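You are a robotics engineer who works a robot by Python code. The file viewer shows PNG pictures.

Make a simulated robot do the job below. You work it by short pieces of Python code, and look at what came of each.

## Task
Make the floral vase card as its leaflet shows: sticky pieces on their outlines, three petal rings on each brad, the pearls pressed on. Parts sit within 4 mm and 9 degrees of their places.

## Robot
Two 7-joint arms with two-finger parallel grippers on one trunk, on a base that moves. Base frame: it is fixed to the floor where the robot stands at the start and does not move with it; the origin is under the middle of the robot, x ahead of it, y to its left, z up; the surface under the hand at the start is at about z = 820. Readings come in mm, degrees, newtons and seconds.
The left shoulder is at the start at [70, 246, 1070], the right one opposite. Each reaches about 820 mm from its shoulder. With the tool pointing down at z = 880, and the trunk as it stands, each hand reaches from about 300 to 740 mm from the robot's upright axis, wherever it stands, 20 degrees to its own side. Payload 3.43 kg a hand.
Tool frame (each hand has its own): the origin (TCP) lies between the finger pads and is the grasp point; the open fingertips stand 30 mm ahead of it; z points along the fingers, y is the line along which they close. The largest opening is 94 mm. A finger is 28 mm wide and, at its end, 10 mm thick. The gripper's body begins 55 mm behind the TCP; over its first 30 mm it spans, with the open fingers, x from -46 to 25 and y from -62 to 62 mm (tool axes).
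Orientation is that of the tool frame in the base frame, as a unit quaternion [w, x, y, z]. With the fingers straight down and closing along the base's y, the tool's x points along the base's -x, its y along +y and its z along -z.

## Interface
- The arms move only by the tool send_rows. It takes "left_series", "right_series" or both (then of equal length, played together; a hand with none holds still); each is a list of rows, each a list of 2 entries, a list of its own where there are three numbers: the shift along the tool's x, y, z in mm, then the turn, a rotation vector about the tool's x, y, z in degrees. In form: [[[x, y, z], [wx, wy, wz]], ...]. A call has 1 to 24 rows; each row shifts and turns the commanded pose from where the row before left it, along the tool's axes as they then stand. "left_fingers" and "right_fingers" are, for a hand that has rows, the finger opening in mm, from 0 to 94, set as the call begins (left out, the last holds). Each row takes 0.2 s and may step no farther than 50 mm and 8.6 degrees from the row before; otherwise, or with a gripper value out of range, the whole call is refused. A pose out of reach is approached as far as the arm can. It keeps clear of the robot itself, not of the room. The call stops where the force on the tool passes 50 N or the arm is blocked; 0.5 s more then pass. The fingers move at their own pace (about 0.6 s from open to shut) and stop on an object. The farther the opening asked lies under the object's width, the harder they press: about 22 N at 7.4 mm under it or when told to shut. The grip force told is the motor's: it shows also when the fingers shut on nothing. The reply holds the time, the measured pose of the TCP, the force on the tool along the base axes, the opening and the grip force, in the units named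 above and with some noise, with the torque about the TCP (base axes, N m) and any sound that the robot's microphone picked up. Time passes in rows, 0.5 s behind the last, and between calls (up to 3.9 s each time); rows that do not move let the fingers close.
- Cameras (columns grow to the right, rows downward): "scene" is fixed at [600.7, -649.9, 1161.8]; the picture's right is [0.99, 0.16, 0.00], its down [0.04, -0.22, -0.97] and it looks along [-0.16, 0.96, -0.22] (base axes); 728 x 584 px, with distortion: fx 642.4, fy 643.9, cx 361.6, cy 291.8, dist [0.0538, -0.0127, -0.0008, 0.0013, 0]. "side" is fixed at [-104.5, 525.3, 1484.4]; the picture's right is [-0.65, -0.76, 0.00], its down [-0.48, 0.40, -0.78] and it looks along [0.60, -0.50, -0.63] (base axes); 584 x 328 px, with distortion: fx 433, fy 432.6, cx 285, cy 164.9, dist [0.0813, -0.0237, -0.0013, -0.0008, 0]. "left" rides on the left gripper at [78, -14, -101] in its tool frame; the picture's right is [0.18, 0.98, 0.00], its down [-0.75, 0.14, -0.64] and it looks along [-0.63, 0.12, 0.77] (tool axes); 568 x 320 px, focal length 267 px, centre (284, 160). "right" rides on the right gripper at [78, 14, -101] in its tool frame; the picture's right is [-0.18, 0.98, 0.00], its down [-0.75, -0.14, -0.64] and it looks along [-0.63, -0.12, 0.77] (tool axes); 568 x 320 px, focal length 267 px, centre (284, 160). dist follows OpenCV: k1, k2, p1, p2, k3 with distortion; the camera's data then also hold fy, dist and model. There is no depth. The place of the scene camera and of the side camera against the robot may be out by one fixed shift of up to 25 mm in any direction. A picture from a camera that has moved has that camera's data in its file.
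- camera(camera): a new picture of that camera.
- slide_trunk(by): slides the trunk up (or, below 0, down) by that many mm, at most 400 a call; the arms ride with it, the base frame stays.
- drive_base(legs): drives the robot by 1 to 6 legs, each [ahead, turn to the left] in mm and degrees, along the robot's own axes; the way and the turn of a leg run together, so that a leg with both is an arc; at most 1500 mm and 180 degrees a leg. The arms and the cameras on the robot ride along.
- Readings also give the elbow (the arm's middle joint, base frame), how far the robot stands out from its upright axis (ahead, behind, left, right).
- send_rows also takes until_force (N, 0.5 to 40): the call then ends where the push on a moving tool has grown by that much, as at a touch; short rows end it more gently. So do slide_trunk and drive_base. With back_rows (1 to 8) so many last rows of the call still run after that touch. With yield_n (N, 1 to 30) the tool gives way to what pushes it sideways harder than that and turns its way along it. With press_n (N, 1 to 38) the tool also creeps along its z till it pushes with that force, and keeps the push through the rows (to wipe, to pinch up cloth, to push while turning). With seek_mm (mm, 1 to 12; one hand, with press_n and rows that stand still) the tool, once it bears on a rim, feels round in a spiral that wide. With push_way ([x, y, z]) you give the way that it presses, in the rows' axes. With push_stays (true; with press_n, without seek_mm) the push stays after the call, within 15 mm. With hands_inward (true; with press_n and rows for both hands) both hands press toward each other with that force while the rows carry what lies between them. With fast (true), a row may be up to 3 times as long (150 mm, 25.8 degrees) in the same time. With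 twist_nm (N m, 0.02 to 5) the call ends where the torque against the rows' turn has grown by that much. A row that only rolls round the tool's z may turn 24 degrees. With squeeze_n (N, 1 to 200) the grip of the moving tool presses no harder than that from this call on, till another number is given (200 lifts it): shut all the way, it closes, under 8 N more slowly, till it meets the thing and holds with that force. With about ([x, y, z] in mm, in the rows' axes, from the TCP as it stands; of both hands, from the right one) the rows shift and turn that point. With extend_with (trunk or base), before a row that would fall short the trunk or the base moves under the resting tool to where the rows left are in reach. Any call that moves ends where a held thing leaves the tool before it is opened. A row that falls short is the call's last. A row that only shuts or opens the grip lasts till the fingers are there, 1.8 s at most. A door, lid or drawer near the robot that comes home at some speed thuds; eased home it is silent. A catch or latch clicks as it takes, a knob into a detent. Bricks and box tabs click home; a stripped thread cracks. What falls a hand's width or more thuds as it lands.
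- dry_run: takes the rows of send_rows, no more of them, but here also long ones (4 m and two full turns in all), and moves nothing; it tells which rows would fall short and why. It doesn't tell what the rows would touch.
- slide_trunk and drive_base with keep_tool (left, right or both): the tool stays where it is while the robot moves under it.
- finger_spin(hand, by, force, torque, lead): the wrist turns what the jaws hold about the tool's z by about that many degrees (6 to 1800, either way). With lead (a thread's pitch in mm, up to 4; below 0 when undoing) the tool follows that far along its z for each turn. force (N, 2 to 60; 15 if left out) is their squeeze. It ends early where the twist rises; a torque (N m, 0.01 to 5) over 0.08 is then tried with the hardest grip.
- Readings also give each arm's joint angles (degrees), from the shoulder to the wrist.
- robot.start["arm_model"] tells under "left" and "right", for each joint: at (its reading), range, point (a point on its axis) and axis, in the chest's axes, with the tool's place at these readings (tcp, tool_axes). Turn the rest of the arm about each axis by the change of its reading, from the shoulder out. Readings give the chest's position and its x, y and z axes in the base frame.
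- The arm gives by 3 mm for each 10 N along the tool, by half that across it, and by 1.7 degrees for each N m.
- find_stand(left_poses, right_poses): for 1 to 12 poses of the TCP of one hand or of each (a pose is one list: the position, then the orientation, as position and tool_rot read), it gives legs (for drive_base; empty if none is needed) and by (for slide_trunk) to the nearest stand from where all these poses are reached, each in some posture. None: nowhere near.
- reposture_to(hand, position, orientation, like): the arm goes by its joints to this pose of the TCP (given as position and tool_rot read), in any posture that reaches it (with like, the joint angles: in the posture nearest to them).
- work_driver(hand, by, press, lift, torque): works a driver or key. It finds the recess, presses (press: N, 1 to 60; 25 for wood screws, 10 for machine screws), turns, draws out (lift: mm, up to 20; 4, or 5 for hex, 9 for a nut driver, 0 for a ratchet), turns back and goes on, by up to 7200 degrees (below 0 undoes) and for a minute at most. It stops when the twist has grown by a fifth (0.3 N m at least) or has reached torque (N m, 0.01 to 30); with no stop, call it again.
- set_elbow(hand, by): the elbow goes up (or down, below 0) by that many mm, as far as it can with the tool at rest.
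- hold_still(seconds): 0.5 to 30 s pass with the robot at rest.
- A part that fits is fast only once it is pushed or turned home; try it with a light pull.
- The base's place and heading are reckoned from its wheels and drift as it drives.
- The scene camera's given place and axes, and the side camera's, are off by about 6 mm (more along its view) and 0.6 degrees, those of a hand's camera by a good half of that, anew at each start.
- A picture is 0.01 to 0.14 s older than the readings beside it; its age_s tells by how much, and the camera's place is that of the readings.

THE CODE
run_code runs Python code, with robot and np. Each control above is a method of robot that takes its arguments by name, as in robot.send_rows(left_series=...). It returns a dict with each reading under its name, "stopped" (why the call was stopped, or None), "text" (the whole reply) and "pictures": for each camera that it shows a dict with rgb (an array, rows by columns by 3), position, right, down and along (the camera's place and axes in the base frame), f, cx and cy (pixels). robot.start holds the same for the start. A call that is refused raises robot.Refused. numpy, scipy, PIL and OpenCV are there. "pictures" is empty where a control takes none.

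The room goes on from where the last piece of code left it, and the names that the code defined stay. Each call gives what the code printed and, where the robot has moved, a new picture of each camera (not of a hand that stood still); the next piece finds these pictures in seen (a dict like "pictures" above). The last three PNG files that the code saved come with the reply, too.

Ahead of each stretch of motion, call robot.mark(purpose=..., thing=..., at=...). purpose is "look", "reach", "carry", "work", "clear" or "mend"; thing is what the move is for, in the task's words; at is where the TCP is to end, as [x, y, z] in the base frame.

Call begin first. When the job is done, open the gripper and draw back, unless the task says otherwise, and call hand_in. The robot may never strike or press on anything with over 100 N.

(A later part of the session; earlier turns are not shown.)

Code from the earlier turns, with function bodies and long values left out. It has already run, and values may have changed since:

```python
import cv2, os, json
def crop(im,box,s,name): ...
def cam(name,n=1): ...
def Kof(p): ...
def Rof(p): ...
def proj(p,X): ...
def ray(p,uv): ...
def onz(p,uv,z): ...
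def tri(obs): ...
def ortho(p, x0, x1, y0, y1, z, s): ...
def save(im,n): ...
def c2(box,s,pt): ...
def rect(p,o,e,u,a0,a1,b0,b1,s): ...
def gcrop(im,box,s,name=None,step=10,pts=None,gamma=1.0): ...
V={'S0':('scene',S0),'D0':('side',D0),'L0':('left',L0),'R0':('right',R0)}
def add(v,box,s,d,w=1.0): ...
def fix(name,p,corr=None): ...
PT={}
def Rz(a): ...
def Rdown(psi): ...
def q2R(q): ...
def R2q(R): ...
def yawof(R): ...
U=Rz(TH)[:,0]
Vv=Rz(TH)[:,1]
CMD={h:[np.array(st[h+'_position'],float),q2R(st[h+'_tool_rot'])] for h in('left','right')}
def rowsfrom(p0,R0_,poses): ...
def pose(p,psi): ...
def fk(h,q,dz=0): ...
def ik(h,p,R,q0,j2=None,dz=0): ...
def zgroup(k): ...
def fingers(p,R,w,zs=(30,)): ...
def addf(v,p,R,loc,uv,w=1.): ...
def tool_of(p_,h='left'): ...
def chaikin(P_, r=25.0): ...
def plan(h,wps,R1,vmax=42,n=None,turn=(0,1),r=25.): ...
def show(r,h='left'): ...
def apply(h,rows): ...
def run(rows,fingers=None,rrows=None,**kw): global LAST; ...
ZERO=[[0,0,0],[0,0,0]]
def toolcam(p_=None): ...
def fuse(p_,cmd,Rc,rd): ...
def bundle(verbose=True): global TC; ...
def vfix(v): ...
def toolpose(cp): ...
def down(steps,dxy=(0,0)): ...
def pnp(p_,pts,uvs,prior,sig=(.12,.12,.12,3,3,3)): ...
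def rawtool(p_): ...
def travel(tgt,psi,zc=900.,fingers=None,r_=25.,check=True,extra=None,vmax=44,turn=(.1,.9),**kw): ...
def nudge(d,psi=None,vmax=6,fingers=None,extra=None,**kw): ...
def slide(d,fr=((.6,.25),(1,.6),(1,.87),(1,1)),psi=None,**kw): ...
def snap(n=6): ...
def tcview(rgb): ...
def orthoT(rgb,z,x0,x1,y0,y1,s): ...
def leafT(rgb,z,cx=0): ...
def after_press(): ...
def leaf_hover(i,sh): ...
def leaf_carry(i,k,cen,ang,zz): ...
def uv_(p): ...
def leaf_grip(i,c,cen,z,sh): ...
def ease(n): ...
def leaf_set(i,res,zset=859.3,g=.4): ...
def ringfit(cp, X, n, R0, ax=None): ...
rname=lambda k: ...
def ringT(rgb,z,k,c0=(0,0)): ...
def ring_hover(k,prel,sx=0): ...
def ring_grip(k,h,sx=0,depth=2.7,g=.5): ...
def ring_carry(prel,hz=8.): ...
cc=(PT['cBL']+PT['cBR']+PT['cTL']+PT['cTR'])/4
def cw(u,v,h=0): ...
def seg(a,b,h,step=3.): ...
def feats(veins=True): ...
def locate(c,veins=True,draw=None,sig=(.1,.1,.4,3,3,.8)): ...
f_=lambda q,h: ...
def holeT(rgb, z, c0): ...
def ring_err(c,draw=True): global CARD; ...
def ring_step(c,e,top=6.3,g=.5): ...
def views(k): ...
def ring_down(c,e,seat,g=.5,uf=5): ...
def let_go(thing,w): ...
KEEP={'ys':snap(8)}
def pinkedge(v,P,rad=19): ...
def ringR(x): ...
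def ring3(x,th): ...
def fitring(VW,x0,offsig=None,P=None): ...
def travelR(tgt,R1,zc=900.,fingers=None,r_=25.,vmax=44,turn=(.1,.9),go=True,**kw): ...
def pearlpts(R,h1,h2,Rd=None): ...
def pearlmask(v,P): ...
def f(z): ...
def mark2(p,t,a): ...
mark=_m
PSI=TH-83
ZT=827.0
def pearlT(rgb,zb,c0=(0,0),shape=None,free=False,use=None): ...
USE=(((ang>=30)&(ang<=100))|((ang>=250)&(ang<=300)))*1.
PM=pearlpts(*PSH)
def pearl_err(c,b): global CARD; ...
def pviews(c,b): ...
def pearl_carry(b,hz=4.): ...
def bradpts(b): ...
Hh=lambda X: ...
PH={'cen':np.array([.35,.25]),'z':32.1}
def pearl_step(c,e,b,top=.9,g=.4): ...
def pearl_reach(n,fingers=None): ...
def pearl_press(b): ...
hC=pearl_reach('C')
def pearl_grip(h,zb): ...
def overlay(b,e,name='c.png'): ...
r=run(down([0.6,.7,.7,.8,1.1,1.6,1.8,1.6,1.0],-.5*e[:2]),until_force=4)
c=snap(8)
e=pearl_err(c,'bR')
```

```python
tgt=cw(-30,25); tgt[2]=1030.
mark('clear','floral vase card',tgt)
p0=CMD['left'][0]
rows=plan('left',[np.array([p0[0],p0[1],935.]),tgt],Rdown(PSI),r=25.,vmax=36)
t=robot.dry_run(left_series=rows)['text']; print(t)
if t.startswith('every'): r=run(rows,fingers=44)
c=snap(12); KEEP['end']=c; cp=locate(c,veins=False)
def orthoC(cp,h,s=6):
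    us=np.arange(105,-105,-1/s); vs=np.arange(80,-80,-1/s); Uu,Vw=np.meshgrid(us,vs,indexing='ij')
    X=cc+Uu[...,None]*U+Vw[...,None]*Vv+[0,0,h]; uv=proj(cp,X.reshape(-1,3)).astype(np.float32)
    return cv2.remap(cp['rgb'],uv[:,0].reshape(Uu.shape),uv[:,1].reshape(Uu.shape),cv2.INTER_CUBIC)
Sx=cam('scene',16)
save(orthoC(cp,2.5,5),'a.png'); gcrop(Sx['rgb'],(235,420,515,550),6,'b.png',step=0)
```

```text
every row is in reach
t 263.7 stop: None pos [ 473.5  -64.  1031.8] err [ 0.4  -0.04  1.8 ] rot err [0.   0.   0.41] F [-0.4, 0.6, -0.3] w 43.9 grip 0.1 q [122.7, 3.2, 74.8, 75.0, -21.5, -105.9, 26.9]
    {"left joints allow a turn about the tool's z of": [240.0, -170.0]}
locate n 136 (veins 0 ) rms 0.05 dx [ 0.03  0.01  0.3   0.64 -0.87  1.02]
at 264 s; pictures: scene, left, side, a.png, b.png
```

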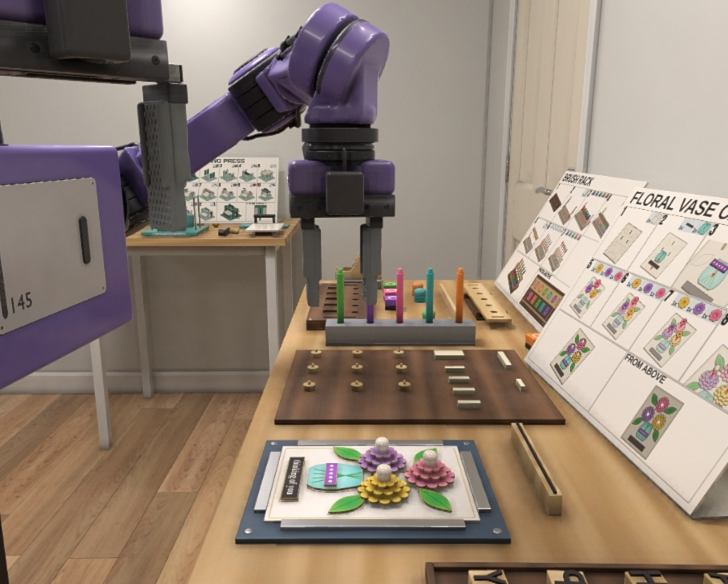

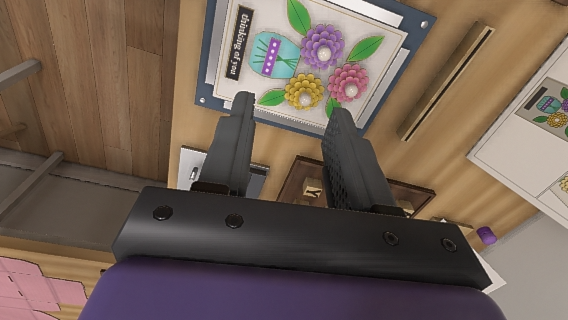

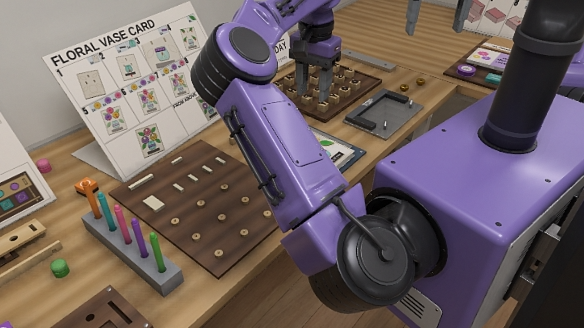

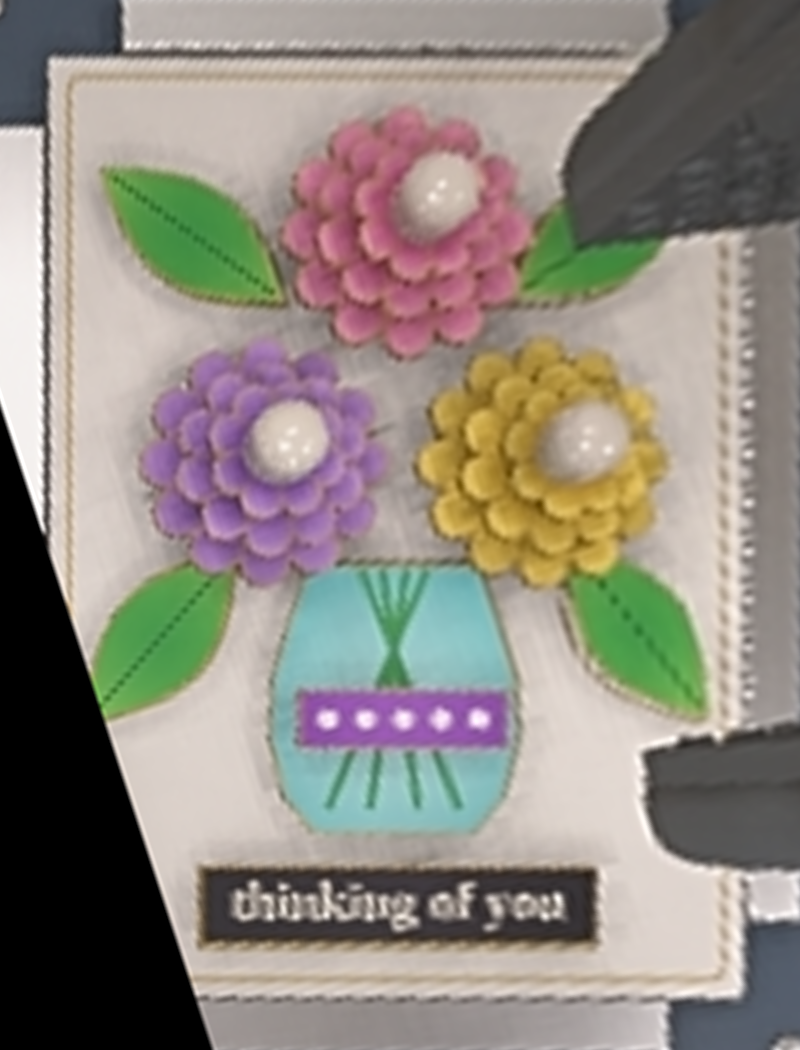

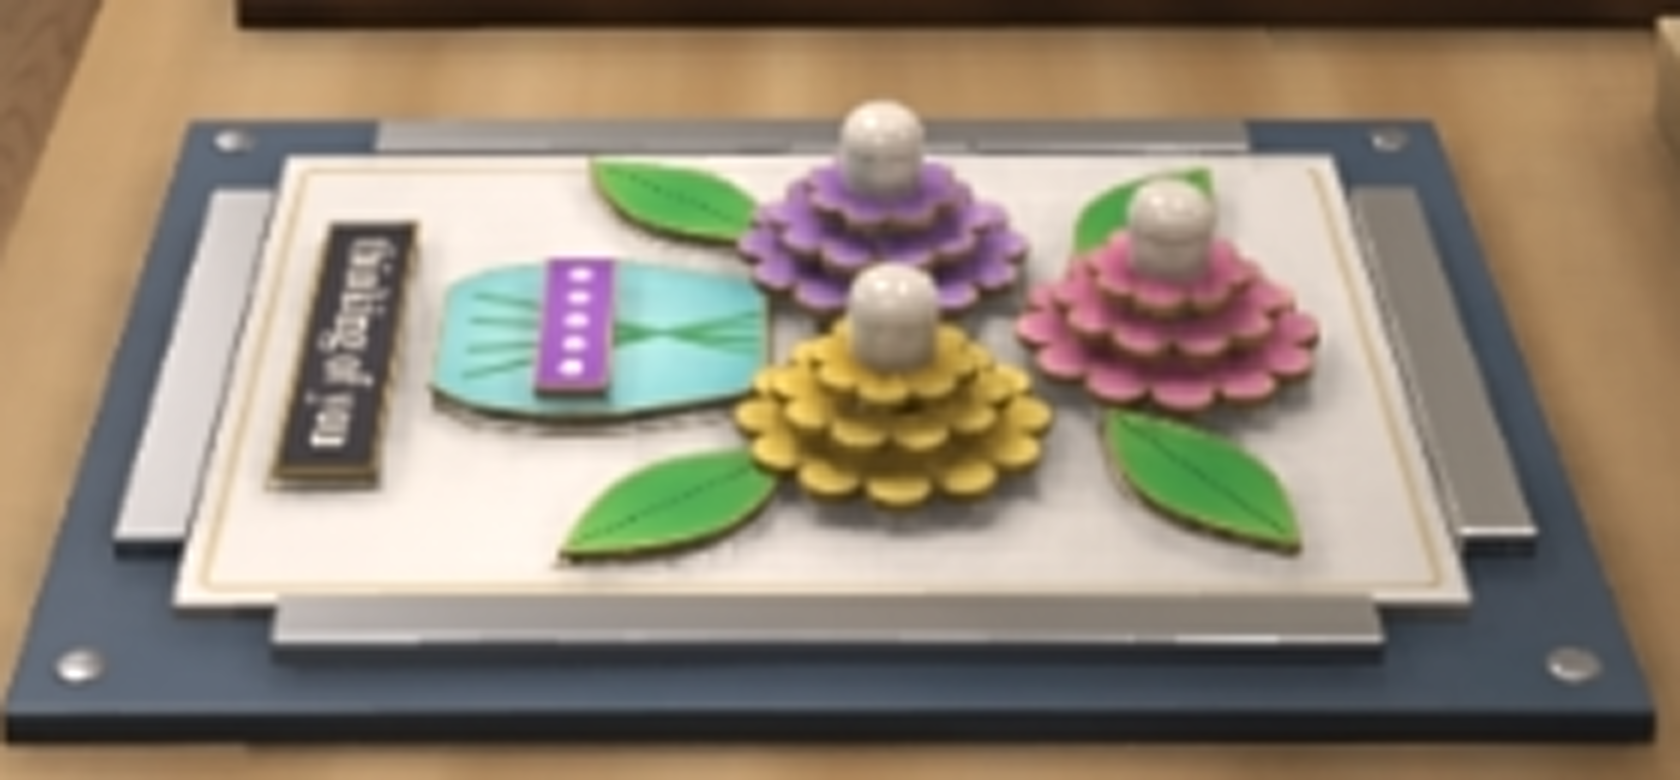

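```python
Dx=cam('side',16)
def dif(a,b):
    a=cv2.GaussianBlur(a.astype(np.float32),(0,0),1); b=cv2.GaussianBlur(b.astype(np.float32),(0,0),1); b*=np.median(a)/np.median(b)
    return np.clip(np.abs(a-b)*4,0,255).astype(np.uint8)
d1=dif(V['S0'][1]['rgb'],Sx['rgb']); d2=dif(V['D0'][1]['rgb'],Dx['rgb'])
save(np.hstack([d1,cv2.copyMakeBorder(cv2.resize(d2,None,fx=1.5,fy=1.5),0,584-492,0,0,cv2.BORDER_CONSTANT)]),'a.png')
gcrop(Sx['rgb'],(610,375,700,465),9,'b.png',step=0)
print(cp['pts'].shape,'card plane vs robot',cp['tool'][0]-c['tool'][0])
```

```text
(136, 2) card plane vs robot [ 0.99  2.16 -1.3 ]
at 264 s; pictures: a.png, b.png
```

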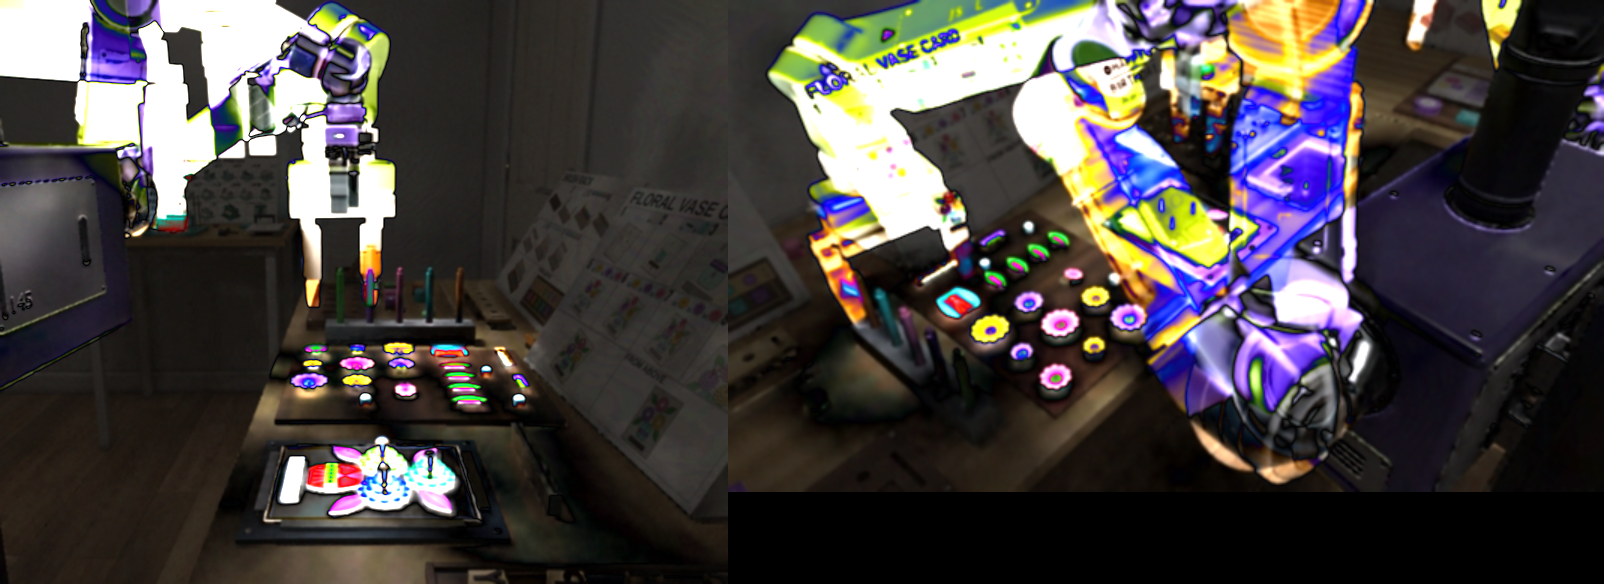

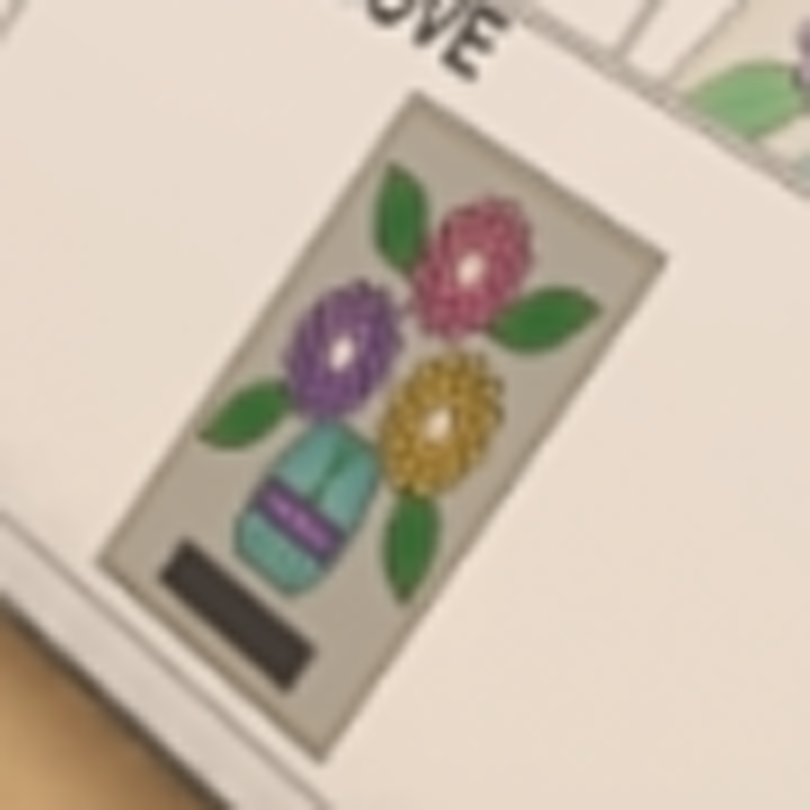

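Request:
hand_in()

```text
Handed in.
```

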